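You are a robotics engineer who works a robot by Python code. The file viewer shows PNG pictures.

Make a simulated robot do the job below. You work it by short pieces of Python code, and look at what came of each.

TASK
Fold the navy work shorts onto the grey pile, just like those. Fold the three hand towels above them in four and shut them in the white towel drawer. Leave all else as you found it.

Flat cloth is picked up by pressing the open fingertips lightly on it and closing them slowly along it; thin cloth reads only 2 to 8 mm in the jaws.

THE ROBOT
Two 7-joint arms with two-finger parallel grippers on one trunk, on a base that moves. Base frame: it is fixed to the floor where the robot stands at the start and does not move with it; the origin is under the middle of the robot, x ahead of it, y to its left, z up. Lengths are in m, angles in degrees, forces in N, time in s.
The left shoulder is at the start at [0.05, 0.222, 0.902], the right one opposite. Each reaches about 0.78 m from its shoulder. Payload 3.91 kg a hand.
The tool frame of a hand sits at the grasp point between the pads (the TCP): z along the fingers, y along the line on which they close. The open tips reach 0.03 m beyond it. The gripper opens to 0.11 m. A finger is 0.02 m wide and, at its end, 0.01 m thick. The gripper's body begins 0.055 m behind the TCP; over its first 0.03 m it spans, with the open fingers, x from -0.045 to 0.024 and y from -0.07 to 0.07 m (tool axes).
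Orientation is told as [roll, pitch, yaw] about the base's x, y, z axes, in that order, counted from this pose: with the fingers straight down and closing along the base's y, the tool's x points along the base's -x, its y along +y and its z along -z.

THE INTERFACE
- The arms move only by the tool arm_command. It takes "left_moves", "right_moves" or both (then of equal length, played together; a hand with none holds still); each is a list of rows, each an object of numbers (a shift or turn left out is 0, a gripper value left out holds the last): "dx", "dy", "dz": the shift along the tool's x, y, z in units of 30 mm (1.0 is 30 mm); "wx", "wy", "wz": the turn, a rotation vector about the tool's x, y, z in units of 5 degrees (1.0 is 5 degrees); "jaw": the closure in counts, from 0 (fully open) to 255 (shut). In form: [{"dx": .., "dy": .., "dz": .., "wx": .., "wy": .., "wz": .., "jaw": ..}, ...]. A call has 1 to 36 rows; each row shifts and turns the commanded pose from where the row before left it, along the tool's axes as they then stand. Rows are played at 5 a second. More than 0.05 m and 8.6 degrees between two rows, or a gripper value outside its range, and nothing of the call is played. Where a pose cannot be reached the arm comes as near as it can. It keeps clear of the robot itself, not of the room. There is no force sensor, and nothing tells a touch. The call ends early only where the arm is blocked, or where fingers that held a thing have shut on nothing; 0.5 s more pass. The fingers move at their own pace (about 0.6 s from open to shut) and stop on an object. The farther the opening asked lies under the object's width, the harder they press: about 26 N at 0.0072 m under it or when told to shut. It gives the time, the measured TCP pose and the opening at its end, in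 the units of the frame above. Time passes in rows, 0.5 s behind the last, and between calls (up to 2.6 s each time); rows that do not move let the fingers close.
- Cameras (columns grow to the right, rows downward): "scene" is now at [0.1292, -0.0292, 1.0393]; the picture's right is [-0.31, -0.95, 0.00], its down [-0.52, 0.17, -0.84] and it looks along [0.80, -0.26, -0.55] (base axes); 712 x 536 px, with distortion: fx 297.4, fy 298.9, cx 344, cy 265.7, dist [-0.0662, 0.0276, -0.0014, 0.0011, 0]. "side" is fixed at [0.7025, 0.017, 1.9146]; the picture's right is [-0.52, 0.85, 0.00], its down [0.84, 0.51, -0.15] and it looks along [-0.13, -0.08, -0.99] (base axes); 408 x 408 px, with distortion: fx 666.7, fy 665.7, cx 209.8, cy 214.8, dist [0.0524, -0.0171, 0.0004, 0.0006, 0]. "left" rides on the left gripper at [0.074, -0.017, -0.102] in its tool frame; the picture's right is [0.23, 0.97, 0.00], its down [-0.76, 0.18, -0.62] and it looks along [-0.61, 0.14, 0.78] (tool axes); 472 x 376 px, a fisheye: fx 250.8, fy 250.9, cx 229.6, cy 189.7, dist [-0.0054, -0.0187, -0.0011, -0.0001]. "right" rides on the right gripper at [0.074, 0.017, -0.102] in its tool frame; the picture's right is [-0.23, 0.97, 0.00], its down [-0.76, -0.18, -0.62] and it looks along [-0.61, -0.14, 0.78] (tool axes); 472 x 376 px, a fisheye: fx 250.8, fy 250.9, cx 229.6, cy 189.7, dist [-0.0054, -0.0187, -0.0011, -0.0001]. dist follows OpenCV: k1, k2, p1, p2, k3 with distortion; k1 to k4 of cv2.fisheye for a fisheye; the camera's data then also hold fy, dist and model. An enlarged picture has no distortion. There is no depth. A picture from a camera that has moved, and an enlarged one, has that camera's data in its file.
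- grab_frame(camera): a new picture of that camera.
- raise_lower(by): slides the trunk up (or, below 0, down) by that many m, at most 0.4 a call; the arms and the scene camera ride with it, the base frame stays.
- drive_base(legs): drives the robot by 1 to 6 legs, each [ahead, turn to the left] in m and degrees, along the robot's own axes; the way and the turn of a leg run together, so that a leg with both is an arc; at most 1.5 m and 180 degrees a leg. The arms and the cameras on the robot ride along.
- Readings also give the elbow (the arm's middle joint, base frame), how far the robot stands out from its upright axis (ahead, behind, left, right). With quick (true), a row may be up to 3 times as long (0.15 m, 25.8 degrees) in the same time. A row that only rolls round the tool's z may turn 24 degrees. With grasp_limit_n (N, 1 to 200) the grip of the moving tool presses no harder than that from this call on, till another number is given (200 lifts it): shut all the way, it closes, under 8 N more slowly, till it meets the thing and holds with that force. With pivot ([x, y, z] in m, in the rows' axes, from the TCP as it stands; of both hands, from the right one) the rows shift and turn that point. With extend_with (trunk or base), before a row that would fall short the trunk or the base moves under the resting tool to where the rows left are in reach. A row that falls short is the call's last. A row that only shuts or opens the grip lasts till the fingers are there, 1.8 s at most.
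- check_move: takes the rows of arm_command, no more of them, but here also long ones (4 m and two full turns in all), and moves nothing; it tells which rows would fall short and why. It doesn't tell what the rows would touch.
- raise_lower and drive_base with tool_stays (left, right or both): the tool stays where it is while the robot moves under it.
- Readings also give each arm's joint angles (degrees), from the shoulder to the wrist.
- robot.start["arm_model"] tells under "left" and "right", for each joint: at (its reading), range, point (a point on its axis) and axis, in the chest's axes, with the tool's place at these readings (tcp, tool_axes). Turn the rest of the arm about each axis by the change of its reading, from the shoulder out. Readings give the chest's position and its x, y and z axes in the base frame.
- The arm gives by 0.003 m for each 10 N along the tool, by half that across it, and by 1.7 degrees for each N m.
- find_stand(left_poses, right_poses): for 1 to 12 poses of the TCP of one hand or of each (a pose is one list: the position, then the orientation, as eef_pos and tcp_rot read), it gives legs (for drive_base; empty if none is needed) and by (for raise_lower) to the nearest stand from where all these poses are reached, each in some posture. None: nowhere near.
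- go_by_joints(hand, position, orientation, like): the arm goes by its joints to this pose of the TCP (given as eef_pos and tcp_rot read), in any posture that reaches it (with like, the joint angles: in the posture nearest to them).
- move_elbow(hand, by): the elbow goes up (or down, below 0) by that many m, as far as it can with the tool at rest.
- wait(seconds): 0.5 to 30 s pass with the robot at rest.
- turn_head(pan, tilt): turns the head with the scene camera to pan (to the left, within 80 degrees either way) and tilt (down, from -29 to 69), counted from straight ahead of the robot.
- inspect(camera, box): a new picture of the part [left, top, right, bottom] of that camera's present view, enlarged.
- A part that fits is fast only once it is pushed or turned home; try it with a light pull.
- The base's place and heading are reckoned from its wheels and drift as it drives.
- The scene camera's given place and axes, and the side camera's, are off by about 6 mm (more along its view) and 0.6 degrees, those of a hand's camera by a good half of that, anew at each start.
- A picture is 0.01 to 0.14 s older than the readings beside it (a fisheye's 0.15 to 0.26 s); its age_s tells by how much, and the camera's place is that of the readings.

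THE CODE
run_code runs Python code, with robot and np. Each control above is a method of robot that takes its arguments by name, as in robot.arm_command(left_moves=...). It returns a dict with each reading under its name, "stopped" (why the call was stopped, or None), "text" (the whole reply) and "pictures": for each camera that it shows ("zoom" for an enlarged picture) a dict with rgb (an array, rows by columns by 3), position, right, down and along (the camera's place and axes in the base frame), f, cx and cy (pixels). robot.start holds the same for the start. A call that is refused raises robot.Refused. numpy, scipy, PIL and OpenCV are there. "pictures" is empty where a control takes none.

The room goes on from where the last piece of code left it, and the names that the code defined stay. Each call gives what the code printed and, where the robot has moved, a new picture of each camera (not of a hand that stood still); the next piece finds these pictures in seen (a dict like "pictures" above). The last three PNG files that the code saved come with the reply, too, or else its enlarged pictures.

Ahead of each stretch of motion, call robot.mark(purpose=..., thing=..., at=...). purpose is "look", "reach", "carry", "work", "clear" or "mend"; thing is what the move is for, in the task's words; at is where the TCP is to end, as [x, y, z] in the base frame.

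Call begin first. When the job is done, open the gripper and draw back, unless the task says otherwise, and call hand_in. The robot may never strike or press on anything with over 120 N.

Request:
begin()

```text
The code runs in /workdir/runs/start0.
clock: 0.0
left_eef_pos: [0.4662, 0.1647, 0.9296]
left_tcp_rot: [0.0, 0.0, 0.0]
left_finger_gap: 0.11
left_joint angles: [131.7, 30.1, -112.5, 80.4, 124.6, -96.8, 45.3]
left_elbow: [0.254, 0.355, 1.074]
right_eef_pos: [0.378, -0.1411, 0.9567]
right_tcp_rot: [0.1, 0.0, 0.0]
right_finger_gap: 0.11
right_joint angles: [141.5, 34.3, -109.9, 97.3, -47.7, 96.9, -122.0]
right_elbow: [0.215, -0.374, 1.099]
trunk travel left (down, up): [-0.144, 0.338]
robot x, y, heading: [0.0004, 0.001, -0.3]
stands out: [0.51, 0.29, 0.43, 0.44]
chest position: [-0.0, -0.0, 0.9024]
chest axes: [[1.0, 0.0, 0.0], [0.0, 1.0, 0.0], [0.0, 0.0, 1.0]]
head pan, tilt: [-18.1, 33.2]
at 0 s; pictures: scene, right, left, side
```

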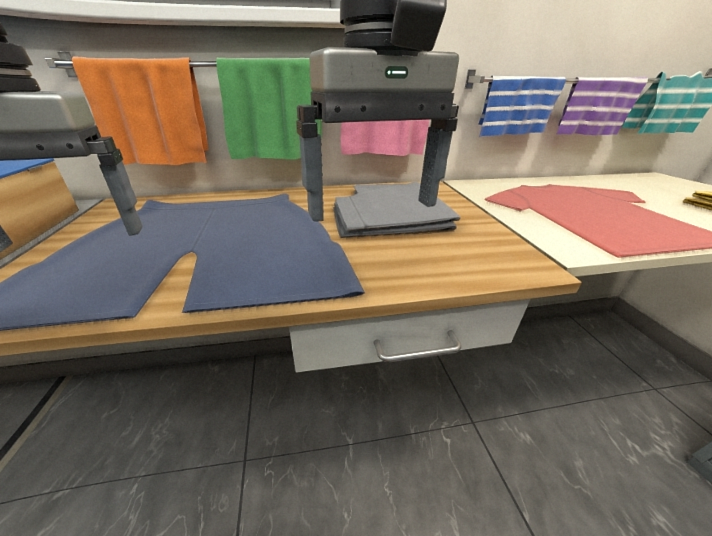

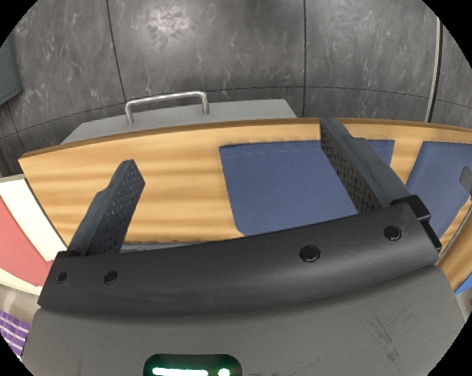

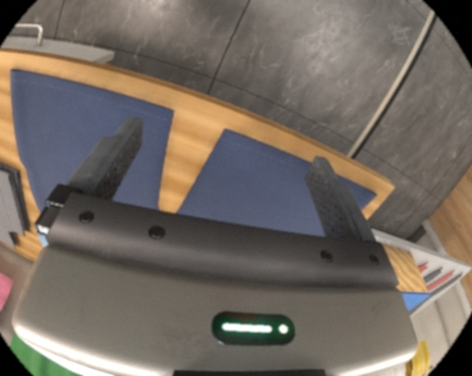

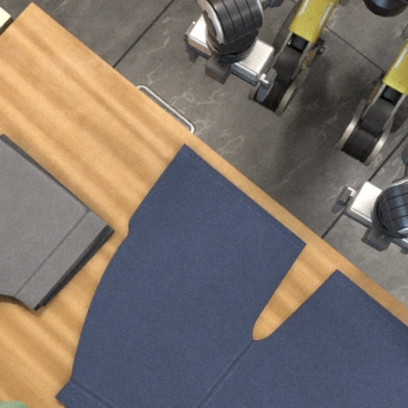

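```python
import json
from PIL import Image
print(robot.start.keys())
for k,v in robot.start.items():
    if k not in ('pictures','text'): print(k, v)
for c,p in robot.start['pictures'].items():
    print(c,{k:v for k,v in p.items() if k!='rgb'})
r=robot.inspect(camera='scene',box=[310,160,480,260])
print(r['text'])
r=robot.inspect(camera='side',box=[0,120,140,330])
r=robot.inspect(camera='scene',box=[40,30,480,200])
```

```text
dict_keys(['stopped', 'text', 'clock', 'left_eef_pos', 'left_tcp_rot', 'left_finger_gap', 'left_joint angles', 'left_elbow', 'right_eef_pos', 'right_tcp_rot', 'right_finger_gap', 'right_joint angles', 'right_elbow', 'trunk travel left (down, up)', 'robot x, y, heading', 'stands out', 'chest position', 'chest axes', 'head pan, tilt', 'pictures', 'arm_model'])
stopped None
clock 0.0
left_eef_pos [0.4662, 0.1647, 0.9296]
left_tcp_rot [0.0, 0.0, 0.0]
left_finger_gap 0.11
left_joint angles [131.7, 30.1, -112.5, 80.4, 124.6, -96.8, 45.3]
left_elbow [0.254, 0.355, 1.074]
right_eef_pos [0.378, -0.1411, 0.9567]
right_tcp_rot [0.1, 0.0, 0.0]
right_finger_gap 0.11
right_joint angles [141.5, 34.3, -109.9, 97.3, -47.7, 96.9, -122.0]
right_elbow [0.215, -0.374, 1.099]
trunk travel left (down, up) [-0.144, 0.338]
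robot x, y, heading [0.0004, 0.001, -0.3]
stands out [0.51, 0.29, 0.43, 0.44]
chest position [-0.0, -0.0, 0.9024]
chest axes [[1.0, 0.0, 0.0], [0.0, 1.0, 0.0], [0.0, 0.0, 1.0]]
head pan, tilt [-18.1, 33.2]
arm_model {'left': {'at': [131.74, 30.06, -112.48, 80.44, 124.62, -96.8, 45.28], 'range': [[-66.0, 170.0], [-23.0, 147.0], [-147.0, 147.0], [2.0, 144.0], [-164.0, 164.0], [-115.0, 115.0], [-172.0, 172.0]], 'point': [[0.05, 0.1578, 0.0], [0.05, 0.2222, 0.0], [0.1077, 0.267, 0.0514], [0.2542, 0.3553, 0.1719], [0.3294, 0.3028, 0.1941], [0.4662, 0.1647, 0.2172], [0.4662, 0.1647, 0.1622]], 'axis': [[0.0, -1.0, 0.0], [-0.6657, 0.0, 0.7462], [-0.6459, -0.5009, -0.5762], [0.4722, 0.331, -0.817], [-0.6988, 0.7055, -0.1181], [-0.7104, -0.7038, -0.0003], [0.0, -0.0004, 1.0]], 'slides': [False, False, False, False, False, False, False], 'tcp': [0.4662, 0.1647, 0.0272], 'tool_axes': [[-1.0, -0.0001, 0.0], [-0.0001, 1.0, 0.0004], [0.0, 0.0004, -1.0]]}, 'right': {'at': [141.52, 34.31, -109.9, 97.26, -47.71, 96.86, -122.0], 'range': [[-66.0, 170.0], [-23.0, 147.0], [-147.0, 147.0], [2.0, 144.0], [-164.0, 164.0], [-115.0, 115.0], [-172.0, 172.0]], 'point': [[0.05, -0.1578, 0.0], [0.05, -0.2222, 0.0], [0.0959, -0.2726, 0.0577], [0.2149, -0.3745, 0.1965], [0.2751, -0.3061, 0.2209], [0.3782, -0.1413, 0.2444], [0.3782, -0.1412, 0.1894]], 'axis': [[0.0, -1.0, 0.0], [0.7829, 0.0, -0.6222], [0.5139, -0.5637, 0.6466], [-0.6168, 0.2811, 0.7352], [0.5265, 0.8417, 0.1198], [-0.8479, 0.5302, 0.0012], [-0.0008, 0.0009, -1.0]], 'slides': [False, False, False, False, False, False, False], 'tcp': [0.378, -0.1411, 0.0544], 'tool_axes': [[-1.0, 0.0004, 0.0008], [0.0004, 1.0, 0.0009], [-0.0008, 0.0009, -1.0]]}}
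scene {'position': array([ 0.1292, -0.0292,  1.0393]), 'right': array([-0.3115, -0.9503,  0.    ]), 'down': array([-0.5202,  0.1705, -0.8369]), 'along': array([ 0.7952, -0.2607, -0.5474]), 'f': 297.4, 'cx': 344.0, 'cy': 265.7, 'fy': 298.9, 'dist': array([-0.0662,  0.0276, -0.0014,  0.0011,  0.    ]), 'model': 'radial', 'age_s': 0.028}
right {'position': array([ 0.3045, -0.1237,  1.0583]), 'right': array([0.2257, 0.9742, 0.0016]), 'down': array([ 0.7629, -0.1778,  0.6216]), 'along': array([ 0.6058, -0.139 , -0.7834]), 'f': 250.8, 'cx': 229.6, 'cy': 189.7, 'fy': 250.9, 'dist': array([-0.0054, -0.0187, -0.0011, -0.0001]), 'model': 'fisheye', 'age_s': 0.204}
left {'position': array([0.3926, 0.1474, 1.0307]), 'right': array([-0.2291,  0.9734,  0.0017]), 'down': array([0.7618, 0.1782, 0.6228]), 'along': array([ 0.6059,  0.144 , -0.7824]), 'f': 250.8, 'cx': 229.6, 'cy': 189.7, 'fy': 250.9, 'dist': array([-0.0054, -0.0187, -0.0011, -0.0001]), 'model': 'fisheye', 'age_s': 0.193}
side {'position': array([0.7025, 0.017 , 1.9146]), 'right': array([-0.5197,  0.8543,  0.    ]), 'down': array([ 0.8447,  0.5139, -0.1496]), 'along': array([-0.1278, -0.0777, -0.9887]), 'f': 666.7, 'cx': 209.8, 'cy': 214.8, 'fy': 665.7, 'dist': array([ 0.0524, -0.0171,  0.0004,  0.0006,  0.    ]), 'model': 'radial', 'age_s': 0.029}
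4.12 times; it has an f, cx and cy of its own
at 0 s; pictures: 002_zoom.png, 003_zoom.png, 004_zoom.png
```

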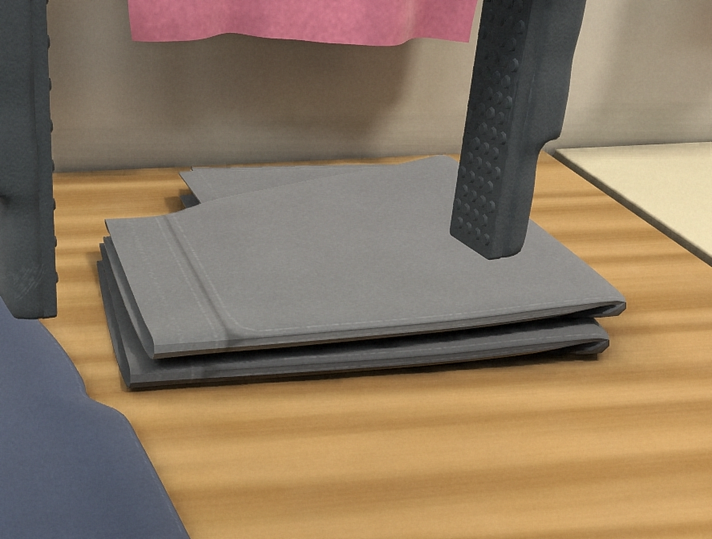

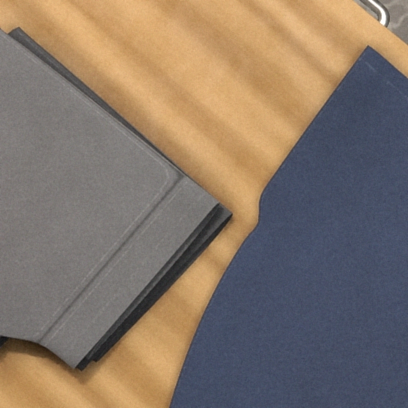

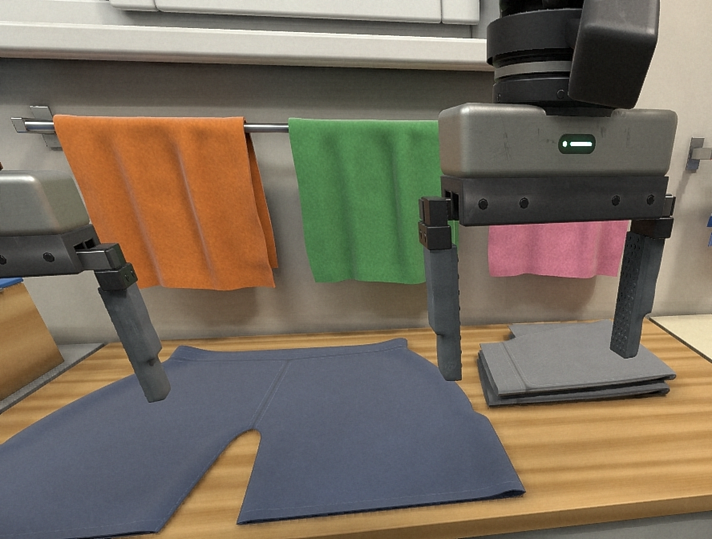

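```python
import cv2
from scipy.spatial.transform import Rotation as Rot
np.set_printoptions(precision=4,suppress=True)
def ray(p,u,v):
    fx=p['f'];fy=p.get('fy',fx)
    K=np.array([[fx,0,p['cx']],[0,fy,p['cy']],[0,0,1.]])
    pt=np.array([[[u,v]]],float)
    d=p.get('dist',None)
    if d is None: x,y=(u-p['cx'])/fx,(v-p['cy'])/fy
    elif p.get('model')=='fisheye': x,y=cv2.fisheye.undistortPoints(pt,K,np.array(d,float))[0,0]
    else: x,y=cv2.undistortPointsIter(pt,K,np.array(d,float),None,None,(3,100,1e-9))[0,0] if hasattr(cv2,'undistortPointsIter') else cv2.undistortPoints(pt,K,np.array(d,float))[0,0]
    r=np.array(p['right'])*x+np.array(p['down'])*y+np.array(p['along'])
    return np.array(p['position'],float),r/np.linalg.norm(r)
def onz(p,u,v,z):
    o,d=ray(p,u,v); return o+d*(z-o[2])/d[2]
def onx(p,u,v,x):
    o,d=ray(p,u,v); return o+d*(x-o[0])/d[0]
def tri(*obs):
    A=np.zeros((3,3));b=np.zeros(3);R=[]
    for p,u,v in obs:
        o,d=ray(p,u,v);M=np.eye(3)-np.outer(d,d);A+=M;b+=M@o;R.append((o,M))
    X=np.linalg.solve(A,b)
    return X,[round(float(np.linalg.norm(M@(X-o))),4) for o,M in R]
def proj(p,X):
    X=np.atleast_2d(np.array(X,float))-np.array(p['position'])
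    c=np.stack([X@np.array(p['right']),X@np.array(p['down']),X@np.array(p['along'])],1)
    fx=p['f'];fy=p.get('fy',fx)
    d=p.get('dist',None)
    x=c[:,0]/c[:,2];y=c[:,1]/c[:,2]
    if d is not None:
        if p.get('model')=='fisheye':
            rr=np.hypot(c[:,0],c[:,1]);th=np.arctan2(rr,c[:,2])
            td=th*(1+d[0]*th**2+d[1]*th**4+d[2]*th**6+d[3]*th**8)
            x=c[:,0]/np.maximum(rr,1e-9)*td;y=c[:,1]/np.maximum(rr,1e-9)*td
        else:
            r2=x*x+y*y;k=1+d[0]*r2+d[1]*r2**2+d[4]*r2**3
            x,y=x*k+2*d[2]*x*y+d[3]*(r2+2*x*x), y*k+d[2]*(r2+2*y*y)+2*d[3]*x*y
    return np.stack([fx*x+p['cx'],fy*y+p['cy']],1)
S0=robot.start['pictures']
for nm,a,b in [('table corner',(580,283),(33,3)),('shorts R hem outer',(364,293),(185,144)),('R hem inner',(183,312),(306,244)),('L hem inner',(135,317),(337,269)),('crotch',(192,252),(255,340)),('waistR',(289,195),(55,397)),('pile',(340,237),(114,231))]:
    print(nm,tri((S0['scene'],*a),(S0['side'],*b)))
robot.mark(purpose='look',thing='the bench, the towels and the towel drawer',at=[0.4662,0.1647,0.9296])
r=robot.turn_head(pan=25,tilt=25)
print(r['text'])
```

```text
table corner (array([ 0.3853, -0.5591,  0.7364]), [0.0068, 0.0068])
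shorts R hem outer (array([ 0.4661, -0.1761,  0.7501]), [0.0034, 0.0034])
R hem inner (array([0.5084, 0.0962, 0.7479]), [0.0004, 0.0004])
L hem inner (array([0.5184, 0.1639, 0.7475]), [0.0007, 0.0007])
crotch (array([0.6977, 0.1033, 0.7446]), [0.0017, 0.0017])
waistR (array([ 0.9546, -0.1354,  0.7449]), [0.0011, 0.0011])
pile (array([ 0.6649, -0.2002,  0.7451]), [0.0042, 0.0042])
clock: 1.5
left_eef_pos: [0.4662, 0.1647, 0.9296]
left_tcp_rot: [0.0, 0.0, 0.0]
left_finger_gap: 0.11
left_joint angles: [131.7, 30.1, -112.5, 80.4, 124.6, -96.8, 45.3]
left_elbow: [0.254, 0.355, 1.074]
right_eef_pos: [0.3781, -0.1411, 0.9568]
right_tcp_rot: [0.1, 0.0, 0.0]
right_finger_gap: 0.11
right_joint angles: [141.5, 34.3, -109.9, 97.3, -47.7, 96.9, -122.0]
right_elbow: [0.215, -0.374, 1.099]
trunk travel left (down, up): [-0.144, 0.338]
robot x, y, heading: [0.0004, 0.001, -0.3]
stands out: [0.51, 0.29, 0.43, 0.44]
chest position: [-0.0, -0.0, 0.9024]
chest axes: [[1.0, 0.0, 0.0], [0.0, 1.0, 0.0], [0.0, 0.0, 1.0]]
head pan, tilt: [25.0, 25.1]
at 2 s; pictures: scene, side
```

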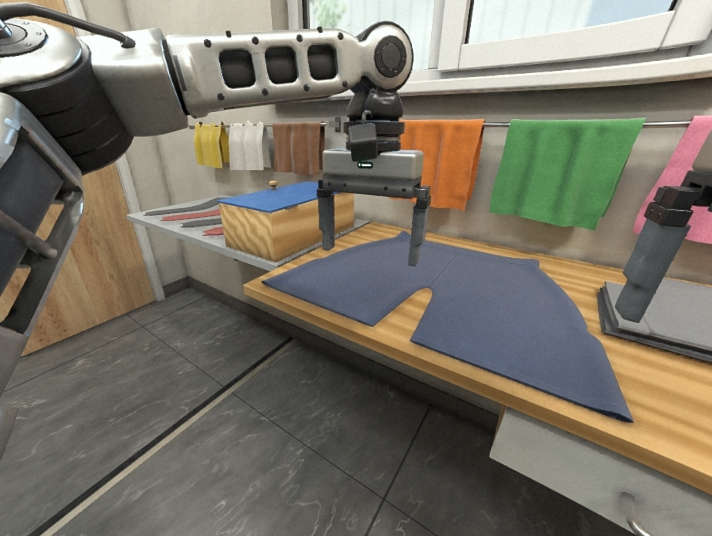

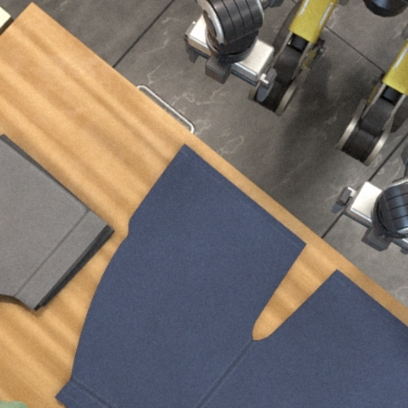

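```python
S1=dict(seen)
def ortho(p,z,x0=0.3,x1=1.15,y0=-0.7,y1=0.6,res=0.00125,grid=True):
    xs=np.arange(x1,x0,-res);ys=np.arange(y1,y0,-res)
    X,Y=np.meshgrid(xs,ys,indexing='ij')
    P=np.stack([X.ravel(),Y.ravel(),np.full(X.size,z)],1)
    uv=proj(p,P).astype(np.float32)
    c=(P-p['position'])@p['along']/np.linalg.norm(P-p['position'],axis=1)
    uv[c<0.35]=-10
    im=cv2.remap(p['rgb'],uv[:,0].reshape(X.shape),uv[:,1].reshape(X.shape),cv2.INTER_CUBIC)
    im=np.ascontiguousarray(im)
    if grid:
        for x in np.arange(np.ceil(x0*10)/10,x1,0.1):
            r=int((x1-x)/res);cv2.line(im,(0,r),(im.shape[1],r),(255,255,0),1);cv2.putText(im,'%.1f'%x,(2,r-2),0,0.45,(255,255,255),1)
        for y in np.arange(np.ceil(y0*10)/10,y1,0.1):
            c=int((y1-y)/res);cv2.line(im,(c,0),(c,im.shape[0]),(255,255,0),1);cv2.putText(im,'%.1f'%y,(c+2,12),0,0.45,(255,255,255),1)
    return im
Image.fromarray(ortho(S0['scene'],0.745)).save('o0.png')
Image.fromarray(ortho(S1['scene'],0.745)).save('o1.png')
Image.fromarray(ortho(S0['side'],0.745)).save('o2.png')
```

```text
at 2 s; pictures: o0.png, o1.png, o2.png
```

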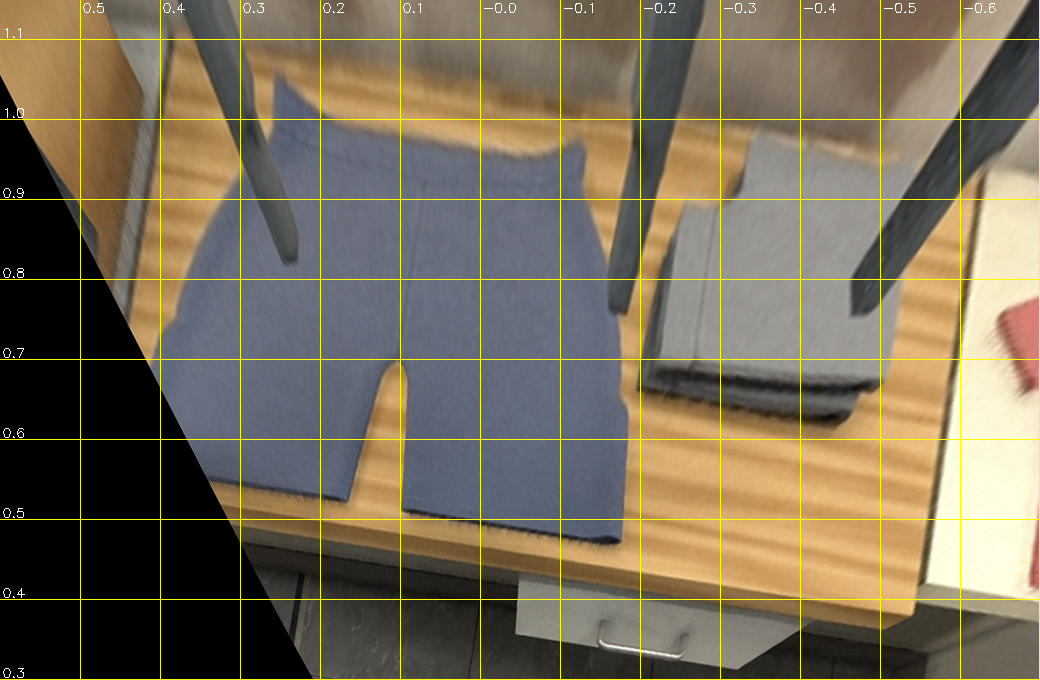

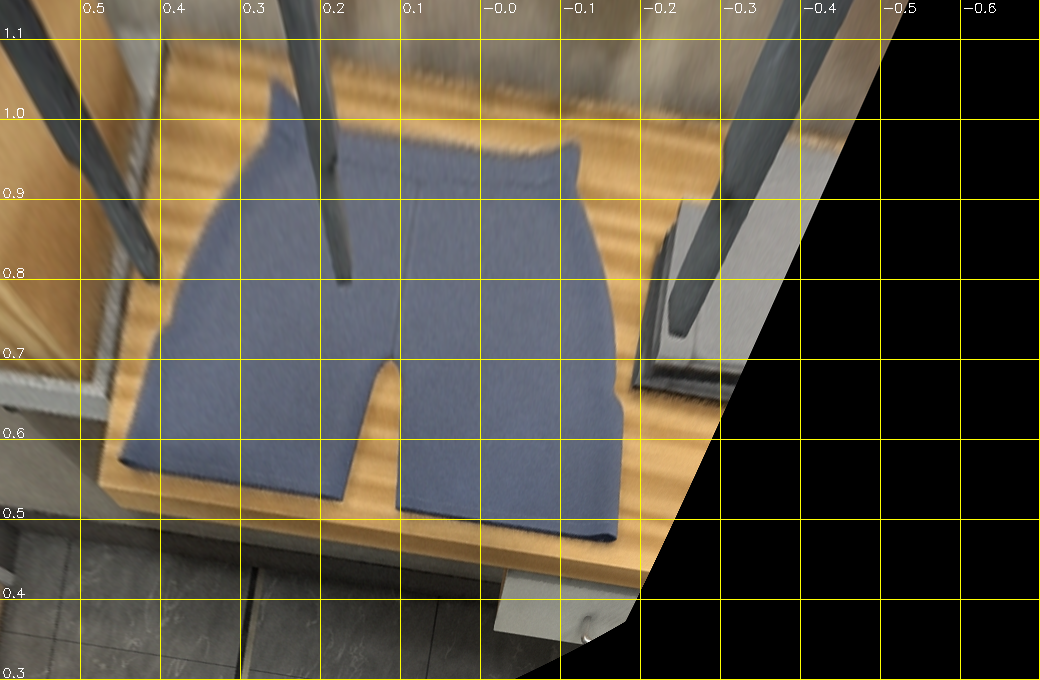

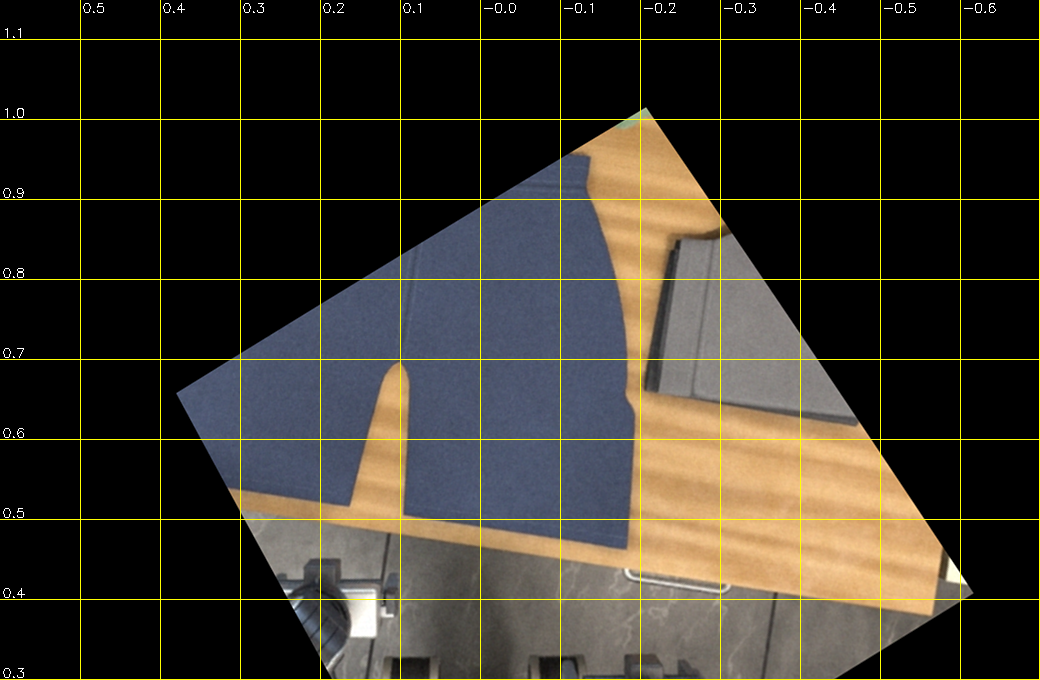

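```python
z1=robot.inspect(camera='side',box=[200,0,408,208])['pictures']['zoom']
z2=robot.inspect(camera='scene',box=[400,290,660,440])['pictures']['zoom']
z3=robot.inspect(camera='scene',box=[400,40,712,260])['pictures']['zoom']
```

```text
at 2 s; pictures: 007_zoom.png, 008_zoom.png, 009_zoom.png
```

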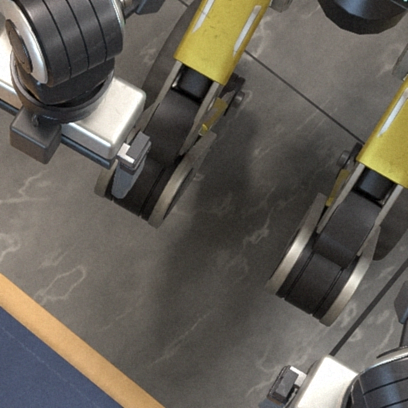

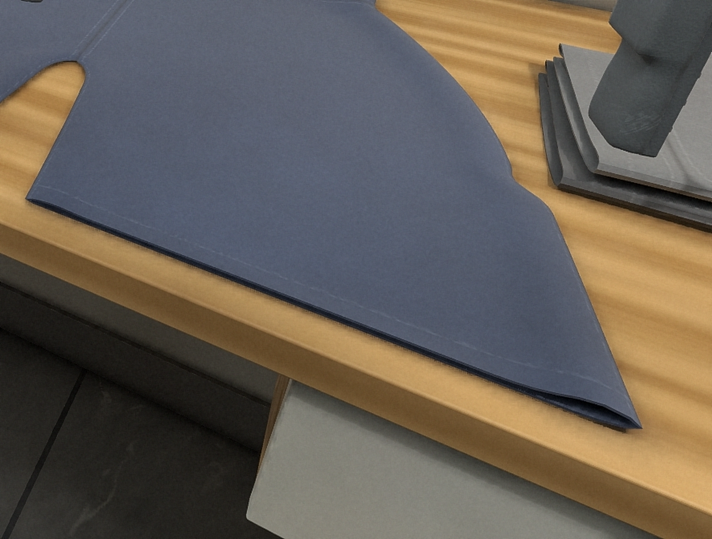

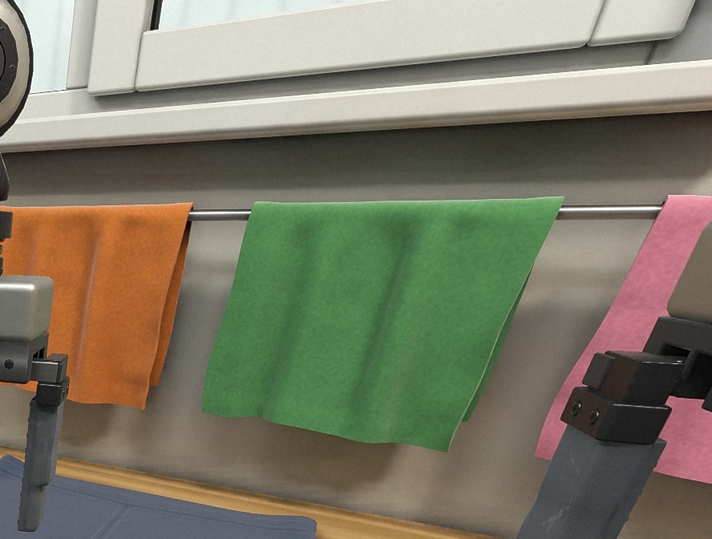

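```python
sd=S0['side']
# front edge in the side view
im=sd['rgb'].astype(float)
pts=[]
for u in list(range(40,125,6))+list(range(205,405,6)):
    col=im[:,u,0]-im[:,u,2]
    v0=int(3+(u-33)*(306-3)/(408-33))
    seg=col[max(v0-10,0):v0+8]
    i=np.argmax(seg>45)
    if i>0:
        f=(45-seg[i-1])/(seg[i]-seg[i-1]); pts.append(onz(sd,u,max(v0-10,0)+i-1+f,0.742))
pts=np.array(pts);k=np.polyfit(pts[:,1],pts[:,0],1);print(k,np.degrees(np.arctan(k[0])),np.std(np.polyval(k,pts[:,1])-pts[:,0]))
TH=-np.arctan(k[0])
D=np.array([np.cos(TH),np.sin(TH),0]);A=np.array([-np.sin(TH),np.cos(TH),0]);Z=np.array([0,0,1.])
O=np.array([np.polyval(k,0.135),0.135,0])
def B(X): X=np.array(X)-O; return np.array([X@D,X@A,X[2]])
def W(d,a,z): return O+D*d+A*a+Z*z
print('robot',B([0,0,0]))
for nm,uv in dict(corner=(33,3),hemRo=(185,144),hemRi=(306,244),hemLi=(337,269),crotch=(255,340),waistR=(55,397),waistR2=(71,376),notch=(128,228),seam=(197,407),pile1=(114,231),pile2=(37,311),pile3=(3,134)).items():
    print(nm,B(onz(sd,*uv,0.747)))
s1=S1['scene'];s0=S0['scene']
for nm,uv in dict(hemRo=(632,420),hemRi=(411,340),hemLi=(374,326),hemLo=(262,282),crotch=(430,287),waistR=(538,261),waistL=(404,232),tabL=(243,286),tabLb=(372,223),back=(600,266)).items():
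    print(nm,B(onz(s1,*uv,0.747)))
for nm,uv in dict(hemRo=(364,293),hemRi=(183,312),hemLi=(135,317),crotch=(192,252),waistR=(289,195),waistL=(147,200),tabR=(580,283),tabRb=(445,181)).items():
    print(nm,B(onz(s0,*uv,0.747)))
print('handle',B(tri((s0,382,358),(sd,191,132))[0]),B(tri((s0,459,348),(sd,139,86))[0]))
for nm,uv in dict(tl=(290,327),bl=(296,372),br=(512,342),tr=(529,300)).items():
    o,d=ray(s0,*uv);t=(0.02-B(o)[0])/(d@D);print(nm,B(o+t*d))
```

```text
[0.1553 0.4662] 8.824925381940155 0.00021444660884329067
robot [-0.4607 -0.2081  0.    ]
corner [ 0.0035 -0.7023  0.747 ]
hemRo [ 0.026  -0.3147  0.747 ]
hemRi [ 0.0266 -0.0347  0.747 ]
hemLi [0.026  0.0341 0.747 ]
crotch [0.2124 0.0024 0.747 ]
waistR [ 0.5031 -0.1964  0.747 ]
waistR2 [ 0.4603 -0.1989  0.747 ]
notch [ 0.207  -0.2926  0.747 ]
seam [ 0.3613 -0.0019  0.747 ]
pile1 [ 0.2269 -0.3079  0.747 ]
pile2 [ 0.4167 -0.3171  0.747 ]
pile3 [ 0.2229 -0.576   0.747 ]
hemRo [ 0.0363 -0.3016  0.747 ]
hemRi [ 0.0313 -0.0272  0.747 ]
hemLi [0.0312 0.0397 0.747 ]
hemLo [0.0335 0.3181 0.747 ]
crotch [0.2159 0.0059 0.747 ]
waistR [ 0.5022 -0.1823  0.747 ]
waistL [0.5203 0.1971 0.747 ]
tabL [-0.002   0.3383  0.747 ]
tabLb [0.5483 0.3295 0.747 ]
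back [ 0.5551 -0.3168  0.747 ]
hemRo [ 0.0301 -0.308   0.747 ]
hemRi [ 0.0281 -0.0348  0.747 ]
hemLi [0.0272 0.0331 0.747 ]
crotch [ 0.2088 -0.0024  0.747 ]
waistR [ 0.4972 -0.1946  0.747 ]
waistL [0.5333 0.2042 0.747 ]
tabR [-0.0057 -0.6751  0.747 ]
tabRb [ 0.5493 -0.6913  0.747 ]
handle [-0.0173 -0.3368  0.6449] [-0.0207 -0.4747  0.6456]
tl [ 0.02   -0.1877  0.7019]
bl [ 0.02   -0.1867  0.5898]
br [ 0.02   -0.6191  0.5875]
tr [ 0.02   -0.6149  0.6977]
at 2 s; pictures: none, as the robot has not moved
```

```python
R0=np.diag([-1.,1,-1])
def rpy2R(r): return Rot.from_euler('xyz',r,degrees=True).as_matrix()@R0
def R2rpy(R): return Rot.from_matrix(R@R0.T).as_euler('xyz',degrees=True)
ST=r
def pose(h,st=None):
    st=st or ST
    return np.array(st[h+'_eef_pos'],float),rpy2R(st[h+'_tcp_rot'])
def row(p0,Ra,p1,Rb,jaw=None):
    dp=Ra.T@(p1-p0)/0.03; w=Rot.from_matrix(Ra.T@Rb).as_rotvec(degrees=True)/5
    o=dict(dx=float(dp[0]),dy=float(dp[1]),dz=float(dp[2]),wx=float(w[0]),wy=float(w[1]),wz=float(w[2]))
    if jaw is not None: o['jaw']=float(jaw)
    return o
p,R=pose('right')
for zz in (0.6,0.7,0.8):
  for xx in (0.26,0.22,0.18,0.14):
    q=np.array([0.38,-0.03,zz]);q2=np.array([xx,-0.03,zz])
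    c=robot.check_move(right_moves=[row(p,R,q,R0),row(q,R0,q2,R0)])
    print(zz,xx,c['text'][:400].replace('\n',' | '))
print(c.keys())
```

```text
0.6 0.26 every row is in reach
0.6 0.22 every row is in reach
0.6 0.18 right hand would fall short: row 2 (row 2: the arm would meet the robot's body; short by 0.023 m and 0.0 degrees; the last pose is in reach with the trunk moved by -0.05 m; with extend_with the robot looks for a place from which the rows are in reach)
0.6 0.14 right hand would fall short: row 2 (row 2: the arm would meet the robot's body; short by 0.063 m and 0.0 degrees; no clear posture reaches the last pose from here; it does with the base -0.1 m ahead and 0.0 to the left; with extend_with the robot looks for a place from which the rows are in reach)
0.7 0.26 every row is in reach
0.7 0.22 every row is in reach
0.7 0.18 every row is in reach
0.7 0.14 right hand would fall short: row 2 (row 2: the arm would meet the robot's body; short by 0.027 m and 0.0 degrees; no clear posture reaches the last pose from here; it does with the base -0.1 m ahead and 0.0 to the left; it does with the tool turned by [0.0, 15.0, 0.0] degrees about the base axes; with extend_with the robot looks for a place from which the rows are in reach)
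0.8 0.26 every row is in reach
0.8 0.22 every row is in reach
0.8 0.18 right hand would fall short: row 2 (row 2: the arm would meet the robot's body; short by 0.025 m and 0.0 degrees; the last pose is in reach with the trunk moved by 0.1 m; with extend_with the robot looks for a place from which the rows are in reach)
0.8 0.14 right hand would fall short: row 2 (row 2: the arm would meet the robot's body; short by 0.066 m and 0.0 degrees; no clear posture reaches the last pose from here; it does with the base -0.1 m ahead and 0.0 to the left; with extend_with the robot looks for a place from which the rows are in reach)
dict_keys(['stopped', 'text', 'right hand would fall short', 'pictures'])
at 2 s; pictures: scene, side
```

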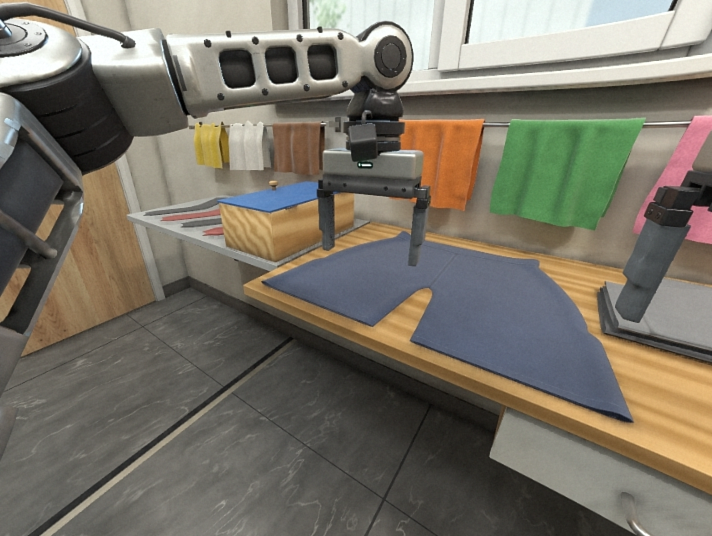

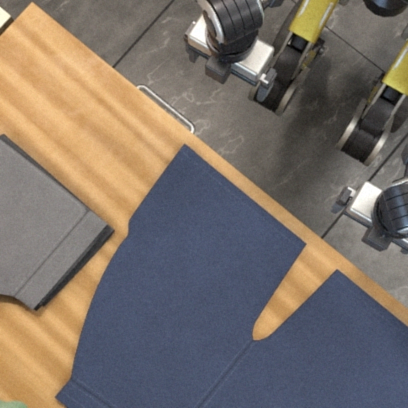

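```python
def ond(p,u,v,dd):
    o,d=ray(p,u,v);t=(dd-B(o)[0])/(d@D);return B(o+t*d)
print(s1['position'])
for dd in (0.44,0.48,0.52):
    print('d',dd)
    for nm,(p,u,v) in dict(oTL=(s0,72,57),oTR=(s0,189,58),oBR=(s0,205,162),gTL=(s0,216,58),gBL=(s0,231,158),pBL=(s0,341,154),pBR=(s0,425,154),gTL1=(s1,511,119),gTR1=(s1,645,118),gBL1=(s1,490,213),gBR1=(s1,595,229),pTL1=(s1,694,116),sill=(s1,600,86),oTR1=(s1,485,119)).items():
        print('  ',nm,ond(p,u,v,dd))
zs=robot.inspect(camera='side',box=[0,340,68,408])['pictures']['zoom']
Image.fromarray(cv2.resize(S0['left']['rgb'],None,fx=2,fy=2,interpolation=cv2.INTER_CUBIC)).save('l.png')
Image.fromarray(zs['rgb']).save('zs.png')
for zz in (0.2,0.3,0.4,0.5): print(zz,onz(sd,272,112,zz),onz(sd,355,160,zz))
```

```text
[0.1283 0.0412 1.0529]
d 0.44
   oTL [0.44   0.1977 1.0721]
   oTR [ 0.44   -0.0198  1.0712]
   oBR [ 0.44   -0.0036  0.8626]
   gTL [ 0.44   -0.0734  1.0707]
   gBL [ 0.44   -0.0661  0.8687]
   pBL [ 0.44   -0.3356  0.8661]
   pBR [ 0.44   -0.561   0.8589]
   gTL1 [ 0.44   -0.0579  1.0728]
   gTR1 [ 0.44   -0.2744  1.0725]
   gBL1 [ 0.44   -0.0532  0.8656]
   gBR1 [ 0.44   -0.2636  0.8642]
   pTL1 [ 0.44   -0.332   1.0725]
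   sill [ 0.44   -0.1956  1.1269]
   oTR1 [ 0.44   -0.0049  1.0727]
d 0.48
   oTL [0.48   0.2193 1.0738]
   oTR [ 0.48   -0.0095  1.0729]
   oBR [0.48   0.0075 0.8534]
   gTL [ 0.48   -0.0659  1.0724]
   gBL [ 0.48   -0.0583  0.8598]
   pBL [ 0.48   -0.3417  0.8571]
   pBR [ 0.48   -0.5789  0.8495]
   gTL1 [ 0.48   -0.0533  1.0738]
   gTR1 [ 0.48   -0.2809  1.0735]
   gBL1 [ 0.48   -0.0483  0.856 ]
   gBR1 [ 0.48   -0.2695  0.8545]
   pTL1 [ 0.48   -0.3415  1.0735]
   sill [ 0.48   -0.198   1.1307]
   oTR1 [0.48   0.0025 1.0737]
d 0.52
   oTL [0.52   0.2409 1.0755]
   oTR [0.52   0.0008 1.0745]
   oBR [0.52   0.0186 0.8442]
   gTL [ 0.52   -0.0584  1.074 ]
   gBL [ 0.52   -0.0504  0.8509]
   pBL [ 0.52   -0.3479  0.848 ]
   pBR [ 0.52   -0.5968  0.8401]
   gTL1 [ 0.52   -0.0487  1.0749]
   gTR1 [ 0.52   -0.2874  1.0745]
   gBL1 [ 0.52   -0.0435  0.8464]
   gBR1 [ 0.52   -0.2755  0.8448]
   pTL1 [ 0.52   -0.3509  1.0746]
   sill [ 0.52   -0.2005  1.1345]
   oTR1 [0.52   0.0098 1.0747]
0.2 [ 0.1584 -0.1204  0.2   ] [0.1582 0.1322 0.2   ]
0.3 [ 0.1901 -0.1124  0.3   ] [0.1899 0.1255 0.3   ]
0.4 [ 0.2219 -0.1044  0.4   ] [0.2217 0.1187 0.4   ]
0.5 [ 0.2536 -0.0964  0.5   ] [0.2534 0.112  0.5   ]
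at 2 s; pictures: l.png, zs.png
```

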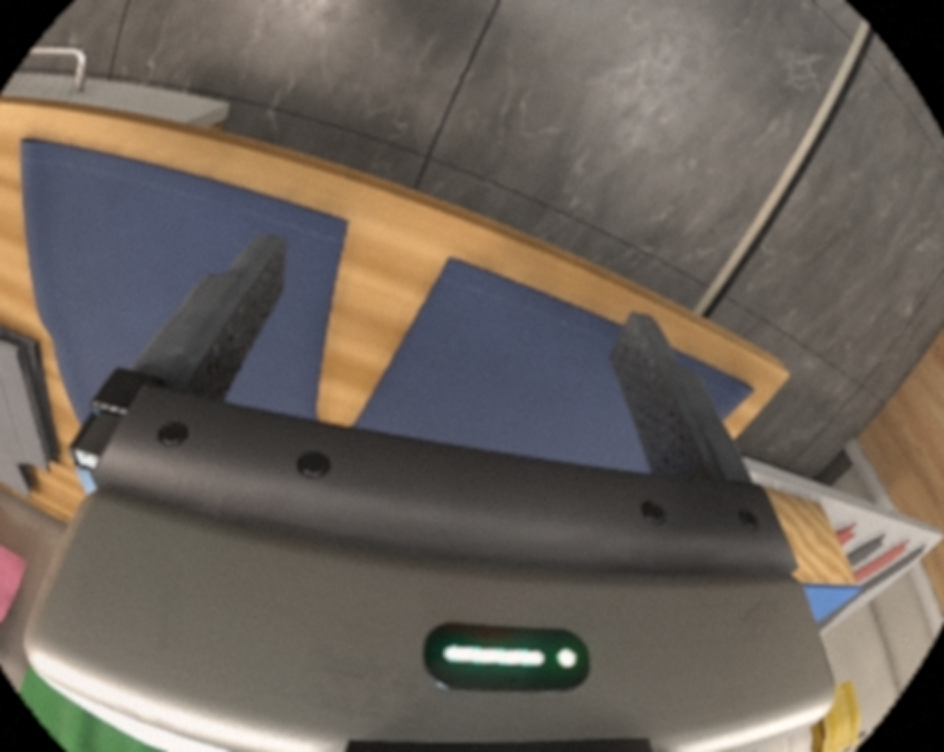

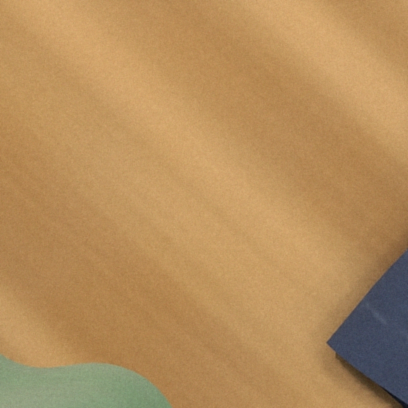

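```python
print('green corner',B(tri((s1,595,229),(zs,165,405))[0]))
MB=np.stack([D,A,Z],1)   # bench -> base axes
def ori(fwd=0,side=0,yaw=0,roll=0):
    """bench-frame tool axes: roll about own z, lean fingers ahead (fwd), yaw about the vertical, then lean fingers to the left (side) about the bench's depth axis"""
    return (Rot.from_euler('x',side,degrees=True)*Rot.from_euler('z',yaw,degrees=True)*Rot.from_euler('y',-fwd,degrees=True)).as_matrix()@R0@Rot.from_euler('z',roll,degrees=True).as_matrix()
def chest(st=None):
    st=st or ST
    x,y,h=st['robot x, y, heading']
    return np.array(st['chest position'],float),np.array(st['chest axes'],float).T
def hyp(stand):
    """maps a bench pose, as seen from a thought-of stand (d,a,heading,chest z), onto the robot as it stands now"""
    d,a,h,cz=stand;Rs=Rot.from_euler('z',h,degrees=True).as_matrix();c,Rc=chest()
    return lambda p,R:(c+Rc@Rs.T@(np.array(p,float)-np.array([d,a,cz])),Rc@Rs.T@R)
def chk(stand,L=None,Rr=None):
    f=hyp(stand);kw={}
    for h,ps in (('left',L),('right',Rr)):
        if ps is None: continue
        p,R=pose(h);rows=[]
        for q,Q in ps:
            q,Q=f(q,Q);rows.append(row(p,R,q,Q));p,R=q,Q
        kw[h+'_moves']=rows
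    try: return robot.check_move(**kw)['text']
    except robot.Refused as e: return 'REF '+str(e)
ZT=0.745
def fold1(ts,fl=35,yl=-15,yr=0):
    L=[];Rr=[]
    for t in ts:
        ph=np.radians(t)
        L.append(([0.46,-0.18*np.cos(ph),ZT+0.03+0.11*np.sin(ph)],ori(fwd=fl,yaw=yl*(1-t/180))))
        Rr.append(([0.07,-0.295*np.cos(ph),ZT+0.03+0.18*np.sin(ph)],ori(fwd=10,yaw=yr*t/180)))
    return L,Rr
for stand in [(-0.2,-0.05,-15,1.0),(-0.2,-0.05,-15,1.08),(-0.2,0.0,-25,1.05),(-0.2,0.05,-35,1.05),(-0.2,0.05,-10,1.05),(-0.2,0.05,0,1.1)]:
    L,Rr=fold1([40,0,30,60,90,120,150,180])
    print(stand,chk(stand,L,Rr)[:600])
    L,Rr=fold1([90,120,150,180])
    print('   2nd half',chk(stand,L,Rr)[:600])
```

```text
green corner [ 0.5162 -0.2417  0.8441]
(-0.2, -0.05, -15, 1.0) right hand would fall short: row 6, 7, 8 (row 6: the arm would meet the robot's body; short by 0.083 m and 0.0 degrees; no clear posture reaches the last pose from here; with extend_with the robot looks for a place from which the rows are in reach)
   2nd half right hand would fall short: row 2, 3, 4 (row 2: the arm would meet the robot's body; short by 0.083 m and 0.0 degrees; no clear posture reaches the last pose from here; with extend_with the robot looks for a place from which the rows are in reach)
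(-0.2, -0.05, -15, 1.08) right hand would fall short: row 6, 7, 8 (row 6: joint 2 at its end (1 is at the shoulder); short by 0.074 m and 0.0 degrees; no clear posture reaches the last pose from here; with extend_with the robot looks for a place from which the rows are in reach)
   2nd half right hand would fall short: row 2, 3, 4 (row 2: joint 2 at its end (1 is at the shoulder); short by 0.074 m and 0.0 degrees; no clear posture reaches the last pose from here; with extend_with the robot looks for a place from which the rows are in reach)
(-0.2, 0.0, -25, 1.05) right hand would fall short: row 6, 7, 8 (row 6: the arm would meet the robot's body; short by 0.09 m and 0.0 degrees; no clear posture reaches the last pose from here; with extend_with the robot looks for a place from which the rows are in reach)
   2nd half right hand would fall short: row 2, 3, 4 (row 2: the arm would meet the robot's body; short by 0.09 m and 0.0 degrees; no clear posture reaches the last pose from here; with extend_with the robot looks for a place from which the rows are in reach)
(-0.2, 0.05, -35, 1.05) right hand would fall short: row 6, 7, 8 (row 6: the arm would meet the robot's body; short by 0.089 m and 0.0 degrees; no clear posture reaches the last pose from here; with extend_with the robot looks for a place from which the rows are in reach)
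   2nd half right hand would fall short: row 2, 3, 4 (row 2: the arm would meet the robot's body; short by 0.089 m and 0.0 degrees; no clear posture reaches the last pose from here; with extend_with the robot looks for a place from which the rows are in reach)
(-0.2, 0.05, -10, 1.05) left hand would fall short: row 1, 2, 3, 4 (row 1: joint 2 at its end (1 is at the shoulder); short by 0.021 m and 2.0 degrees; another posture of the arm reaches the last pose; with extend_with the robot looks for a place from which the rows are in reach)
right hand would fall short: row 7, 8 (row 7: joint 2 at its end (1 is at the shoulder); short by 0.07 m and 0.0 degrees; no clear posture reaches the last pose from here; it does with the tool turned by [29.0, 5.0, 5.0] degrees about the base axes; with extend_with the robot looks for a place from which the rows are in reach)
   2nd half right hand would fall short: row 3, 4 (row 3: joint 2 at its end (1 is at the shoulder); short by 0.07 m and 0.0 degrees; no clear posture reaches the last pose from here; it does with the tool turned by [29.0, 5.0, 5.0] degrees about the base axes; with extend_with the robot looks for a place from which the rows are in reach)
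(-0.2, 0.05, 0, 1.1) left hand would fall short: row 1, 2, 3, 4, 5 (row 1: joint 2 at its end (1 is at the shoulder); short by 0.097 m and 8.0 degrees; another posture of the arm reaches the last pose; with extend_with the robot looks for a place from which the rows are in reach)
right hand would fall short: row 1, 2, 3, 4, 5, 6, 7, 8 (row 1: joint 4 at its end (1 is at the shoulder); short by 0.062 m and 2.0 degrees; no clear posture reaches the last pose from here; it does with the tool turned by [15.0, 0.0, 3.0] degrees about the base axes; with extend_with the robot looks for a place from which the rows are in
   2nd half left hand would fall short: row 4 (row 4: the arm would meet the other arm; short by 0.056 m and 2.0 degrees; another posture of the arm reaches the last pose; with extend_with the robot looks for a place from which the rows are in reach)
right hand would fall short: row 3, 4 (row 3: joint 2 at its end (1 is at the shoulder); short by 0.013 m and 0.0 degrees; no clear posture reaches the last pose from here; it does with the tool turned by [15.0, 0.0, 3.0] degrees about the base axes; with extend_with the robot looks for a place from which the rows are in reach)
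at 2 s; pictures: scene, side
```

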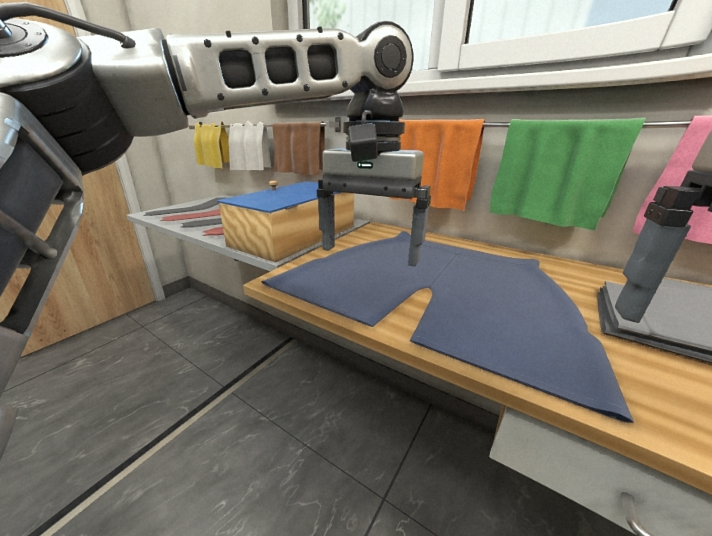

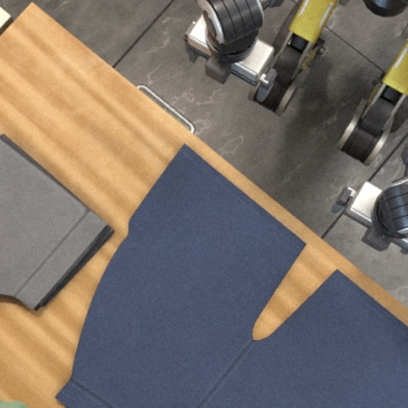

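```python
import re
def frame(zdir,ydir):
    z=np.array(zdir,float);z/=np.linalg.norm(z);y=np.array(ydir,float);y-=z*(y@z);y/=np.linalg.norm(y);return np.stack([np.cross(y,z),y,z],1)
def probe(ang,zz):
    u=np.array([np.cos(np.radians(ang)),np.sin(np.radians(ang)),0]);t=np.array([-u[1],u[0],0])
    out=[]
    for tilt in (25,0):
        Q=frame(-u*np.cos(np.radians(tilt))-Z*np.sin(np.radians(tilt)),t)
        p,R=pose('left');q0=np.array([0.33,0.36,zz+0.05]);q1=u*0.27+Z*zz;q2=u*0.05+Z*zz
        Qm=Rot.from_euler('z',ang,degrees=True).as_matrix()@R0
        c=robot.check_move(left_moves=[row(p,R,q0,Qm),row(q0,Qm,q1,Q),row(q1,Q,q2,Q)])['text']
        m=re.search(r'row ([\d, ]+) \(row (\d): (.*?); short by ([\d.]+) m',c)
        out.append((m.group(1),m.group(3)[:30],round(0.05+float(m.group(4))-0.03,3)) if m else c[:40])
        if m and m.group(2)=='3' and 'body' in m.group(3): break
    return out[-1]
for ang in (0,45,90):
    for zz in (0.45,0.5,0.55,0.6,0.65,0.7):
        print(ang,zz,probe(ang,zz))
```

```text
0 0.45 ('2, 3', 'joint 6 at its end (1 is at th', 0.09)
0 0.5 ('3', "the arm would meet the robot's", 0.212)
0 0.55 ('3', "the arm would meet the robot's", 0.212)
0 0.6 ('3', "the arm would meet the robot's", 0.156)
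0 0.65 ('3', "the arm would meet the robot's", 0.104)
0 0.7 ('3', "the arm would meet the robot's", 0.104)
45 0.45 ('2, 3', "the arm would meet the robot's", 0.023)
45 0.5 ('2, 3', "the arm would meet the robot's", 0.023)
45 0.55 ('2, 3', "the arm would meet the robot's", 0.023)
45 0.6 ('3', "the arm would meet the robot's", 0.214)
45 0.65 ('3', "the arm would meet the robot's", 0.171)
45 0.7 ('3', "the arm would meet the robot's", 0.171)
90 0.45 ('3', "the arm would meet the robot's", 0.213)
90 0.5 ('2, 3', 'joint 3, 5 at its end (1 is at', 0.141)
90 0.55 ('2, 3', 'joint 3, 5 at its end (1 is at', 0.098)
90 0.6 ('3', "the arm would meet the robot's", 0.19)
90 0.65 ('3', "the arm would meet the robot's", 0.16)
90 0.7 ('3', "the arm would meet the robot's", 0.159)
at 2 s; pictures: scene, side
```

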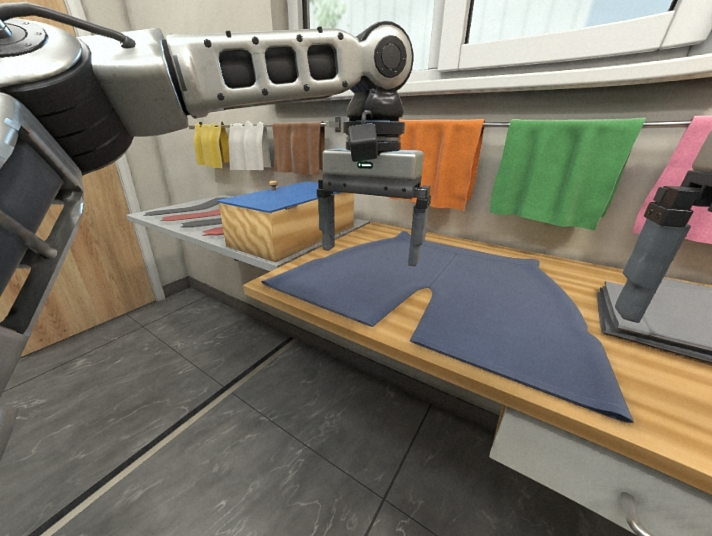

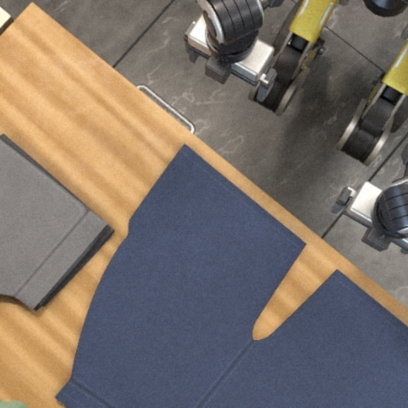

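```python
def short(t):
    if 'every row' in t: return 'OK'
    return ' ; '.join(re.sub(r'\(1 is at the shoulder\)','',l.split('; with extend')[0].replace('hand would fall short','')).split('; no clear')[0].split('; another')[0][:130] for l in t.split('\n'))
def PL(t,fl=35,yl=0,side=0): 
    ph=np.radians(t);return ([0.46,-0.18*np.cos(ph),ZT+0.03+0.11*np.sin(ph)],ori(fwd=fl,yaw=yl,side=side))
def PR(t,fw=5,side=0,yaw=0):
    ph=np.radians(t);return ([0.07,-0.295*np.cos(ph),ZT+0.03+0.17*np.sin(ph)],ori(fwd=fw,side=side,yaw=yaw))
for cz in (0.97,1.03):
  for a in (0.05,0.12):
    for h in (-30,-40):
        print(cz,a,h,short(chk((-0.22,a,h,cz),[PL(t,35,-15) for t in (40,0,30,60,90)],[PR(t) for t in (40,0,30,55,75)])))
    for h in (0,10):
        print(cz,a,h,short(chk((-0.22,a,h,cz),[PL(t,40) for t in (110,130,150,180)]+[([0.3,0.45,0.95],ori(40))]*3,[PR(t) for t in (75,90,100,115,115,150,180)])))
```

```text
0.97 0.05 -30 OK
0.97 0.05 -40 OK
0.97 0.05 0 right : row 7 (row 7: joint 2 at its end ; short by 0.095 m and 0.0 degrees
0.97 0.05 10 left : row 1 (row 1: joint 2 at its end ; short by 0.009 m and 1.0 degrees
0.97 0.12 -30 left : row 2, 3 (row 2: joint 4 at its end ; short by 0.055 m and 0.0 degrees
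0.97 0.12 -40 OK
0.97 0.12 0 OK
0.97 0.12 10 left : row 1, 2 (row 1: joint 2 at its end ; short by 0.066 m and 7.0 degrees
1.03 0.05 -30 OK
1.03 0.05 -40 OK
1.03 0.05 0 right : row 6, 7 (row 6: joint 2 at its end ; short by 0.005 m and 0.0 degrees
1.03 0.05 10 OK
1.03 0.12 -30 left : row 2, 3 (row 2: the arm is stretched; short by 0.061 m and 0.0 degrees
1.03 0.12 -40 OK
1.03 0.12 0 OK
1.03 0.12 10 left : row 1, 2 (row 1: joint 2 at its end ; short by 0.059 m and 6.0 degrees ; right : row 1 (row 1: joint 4 at its end ; short by 0.01 m and 1.0 degrees
at 2 s; pictures: scene, side
```

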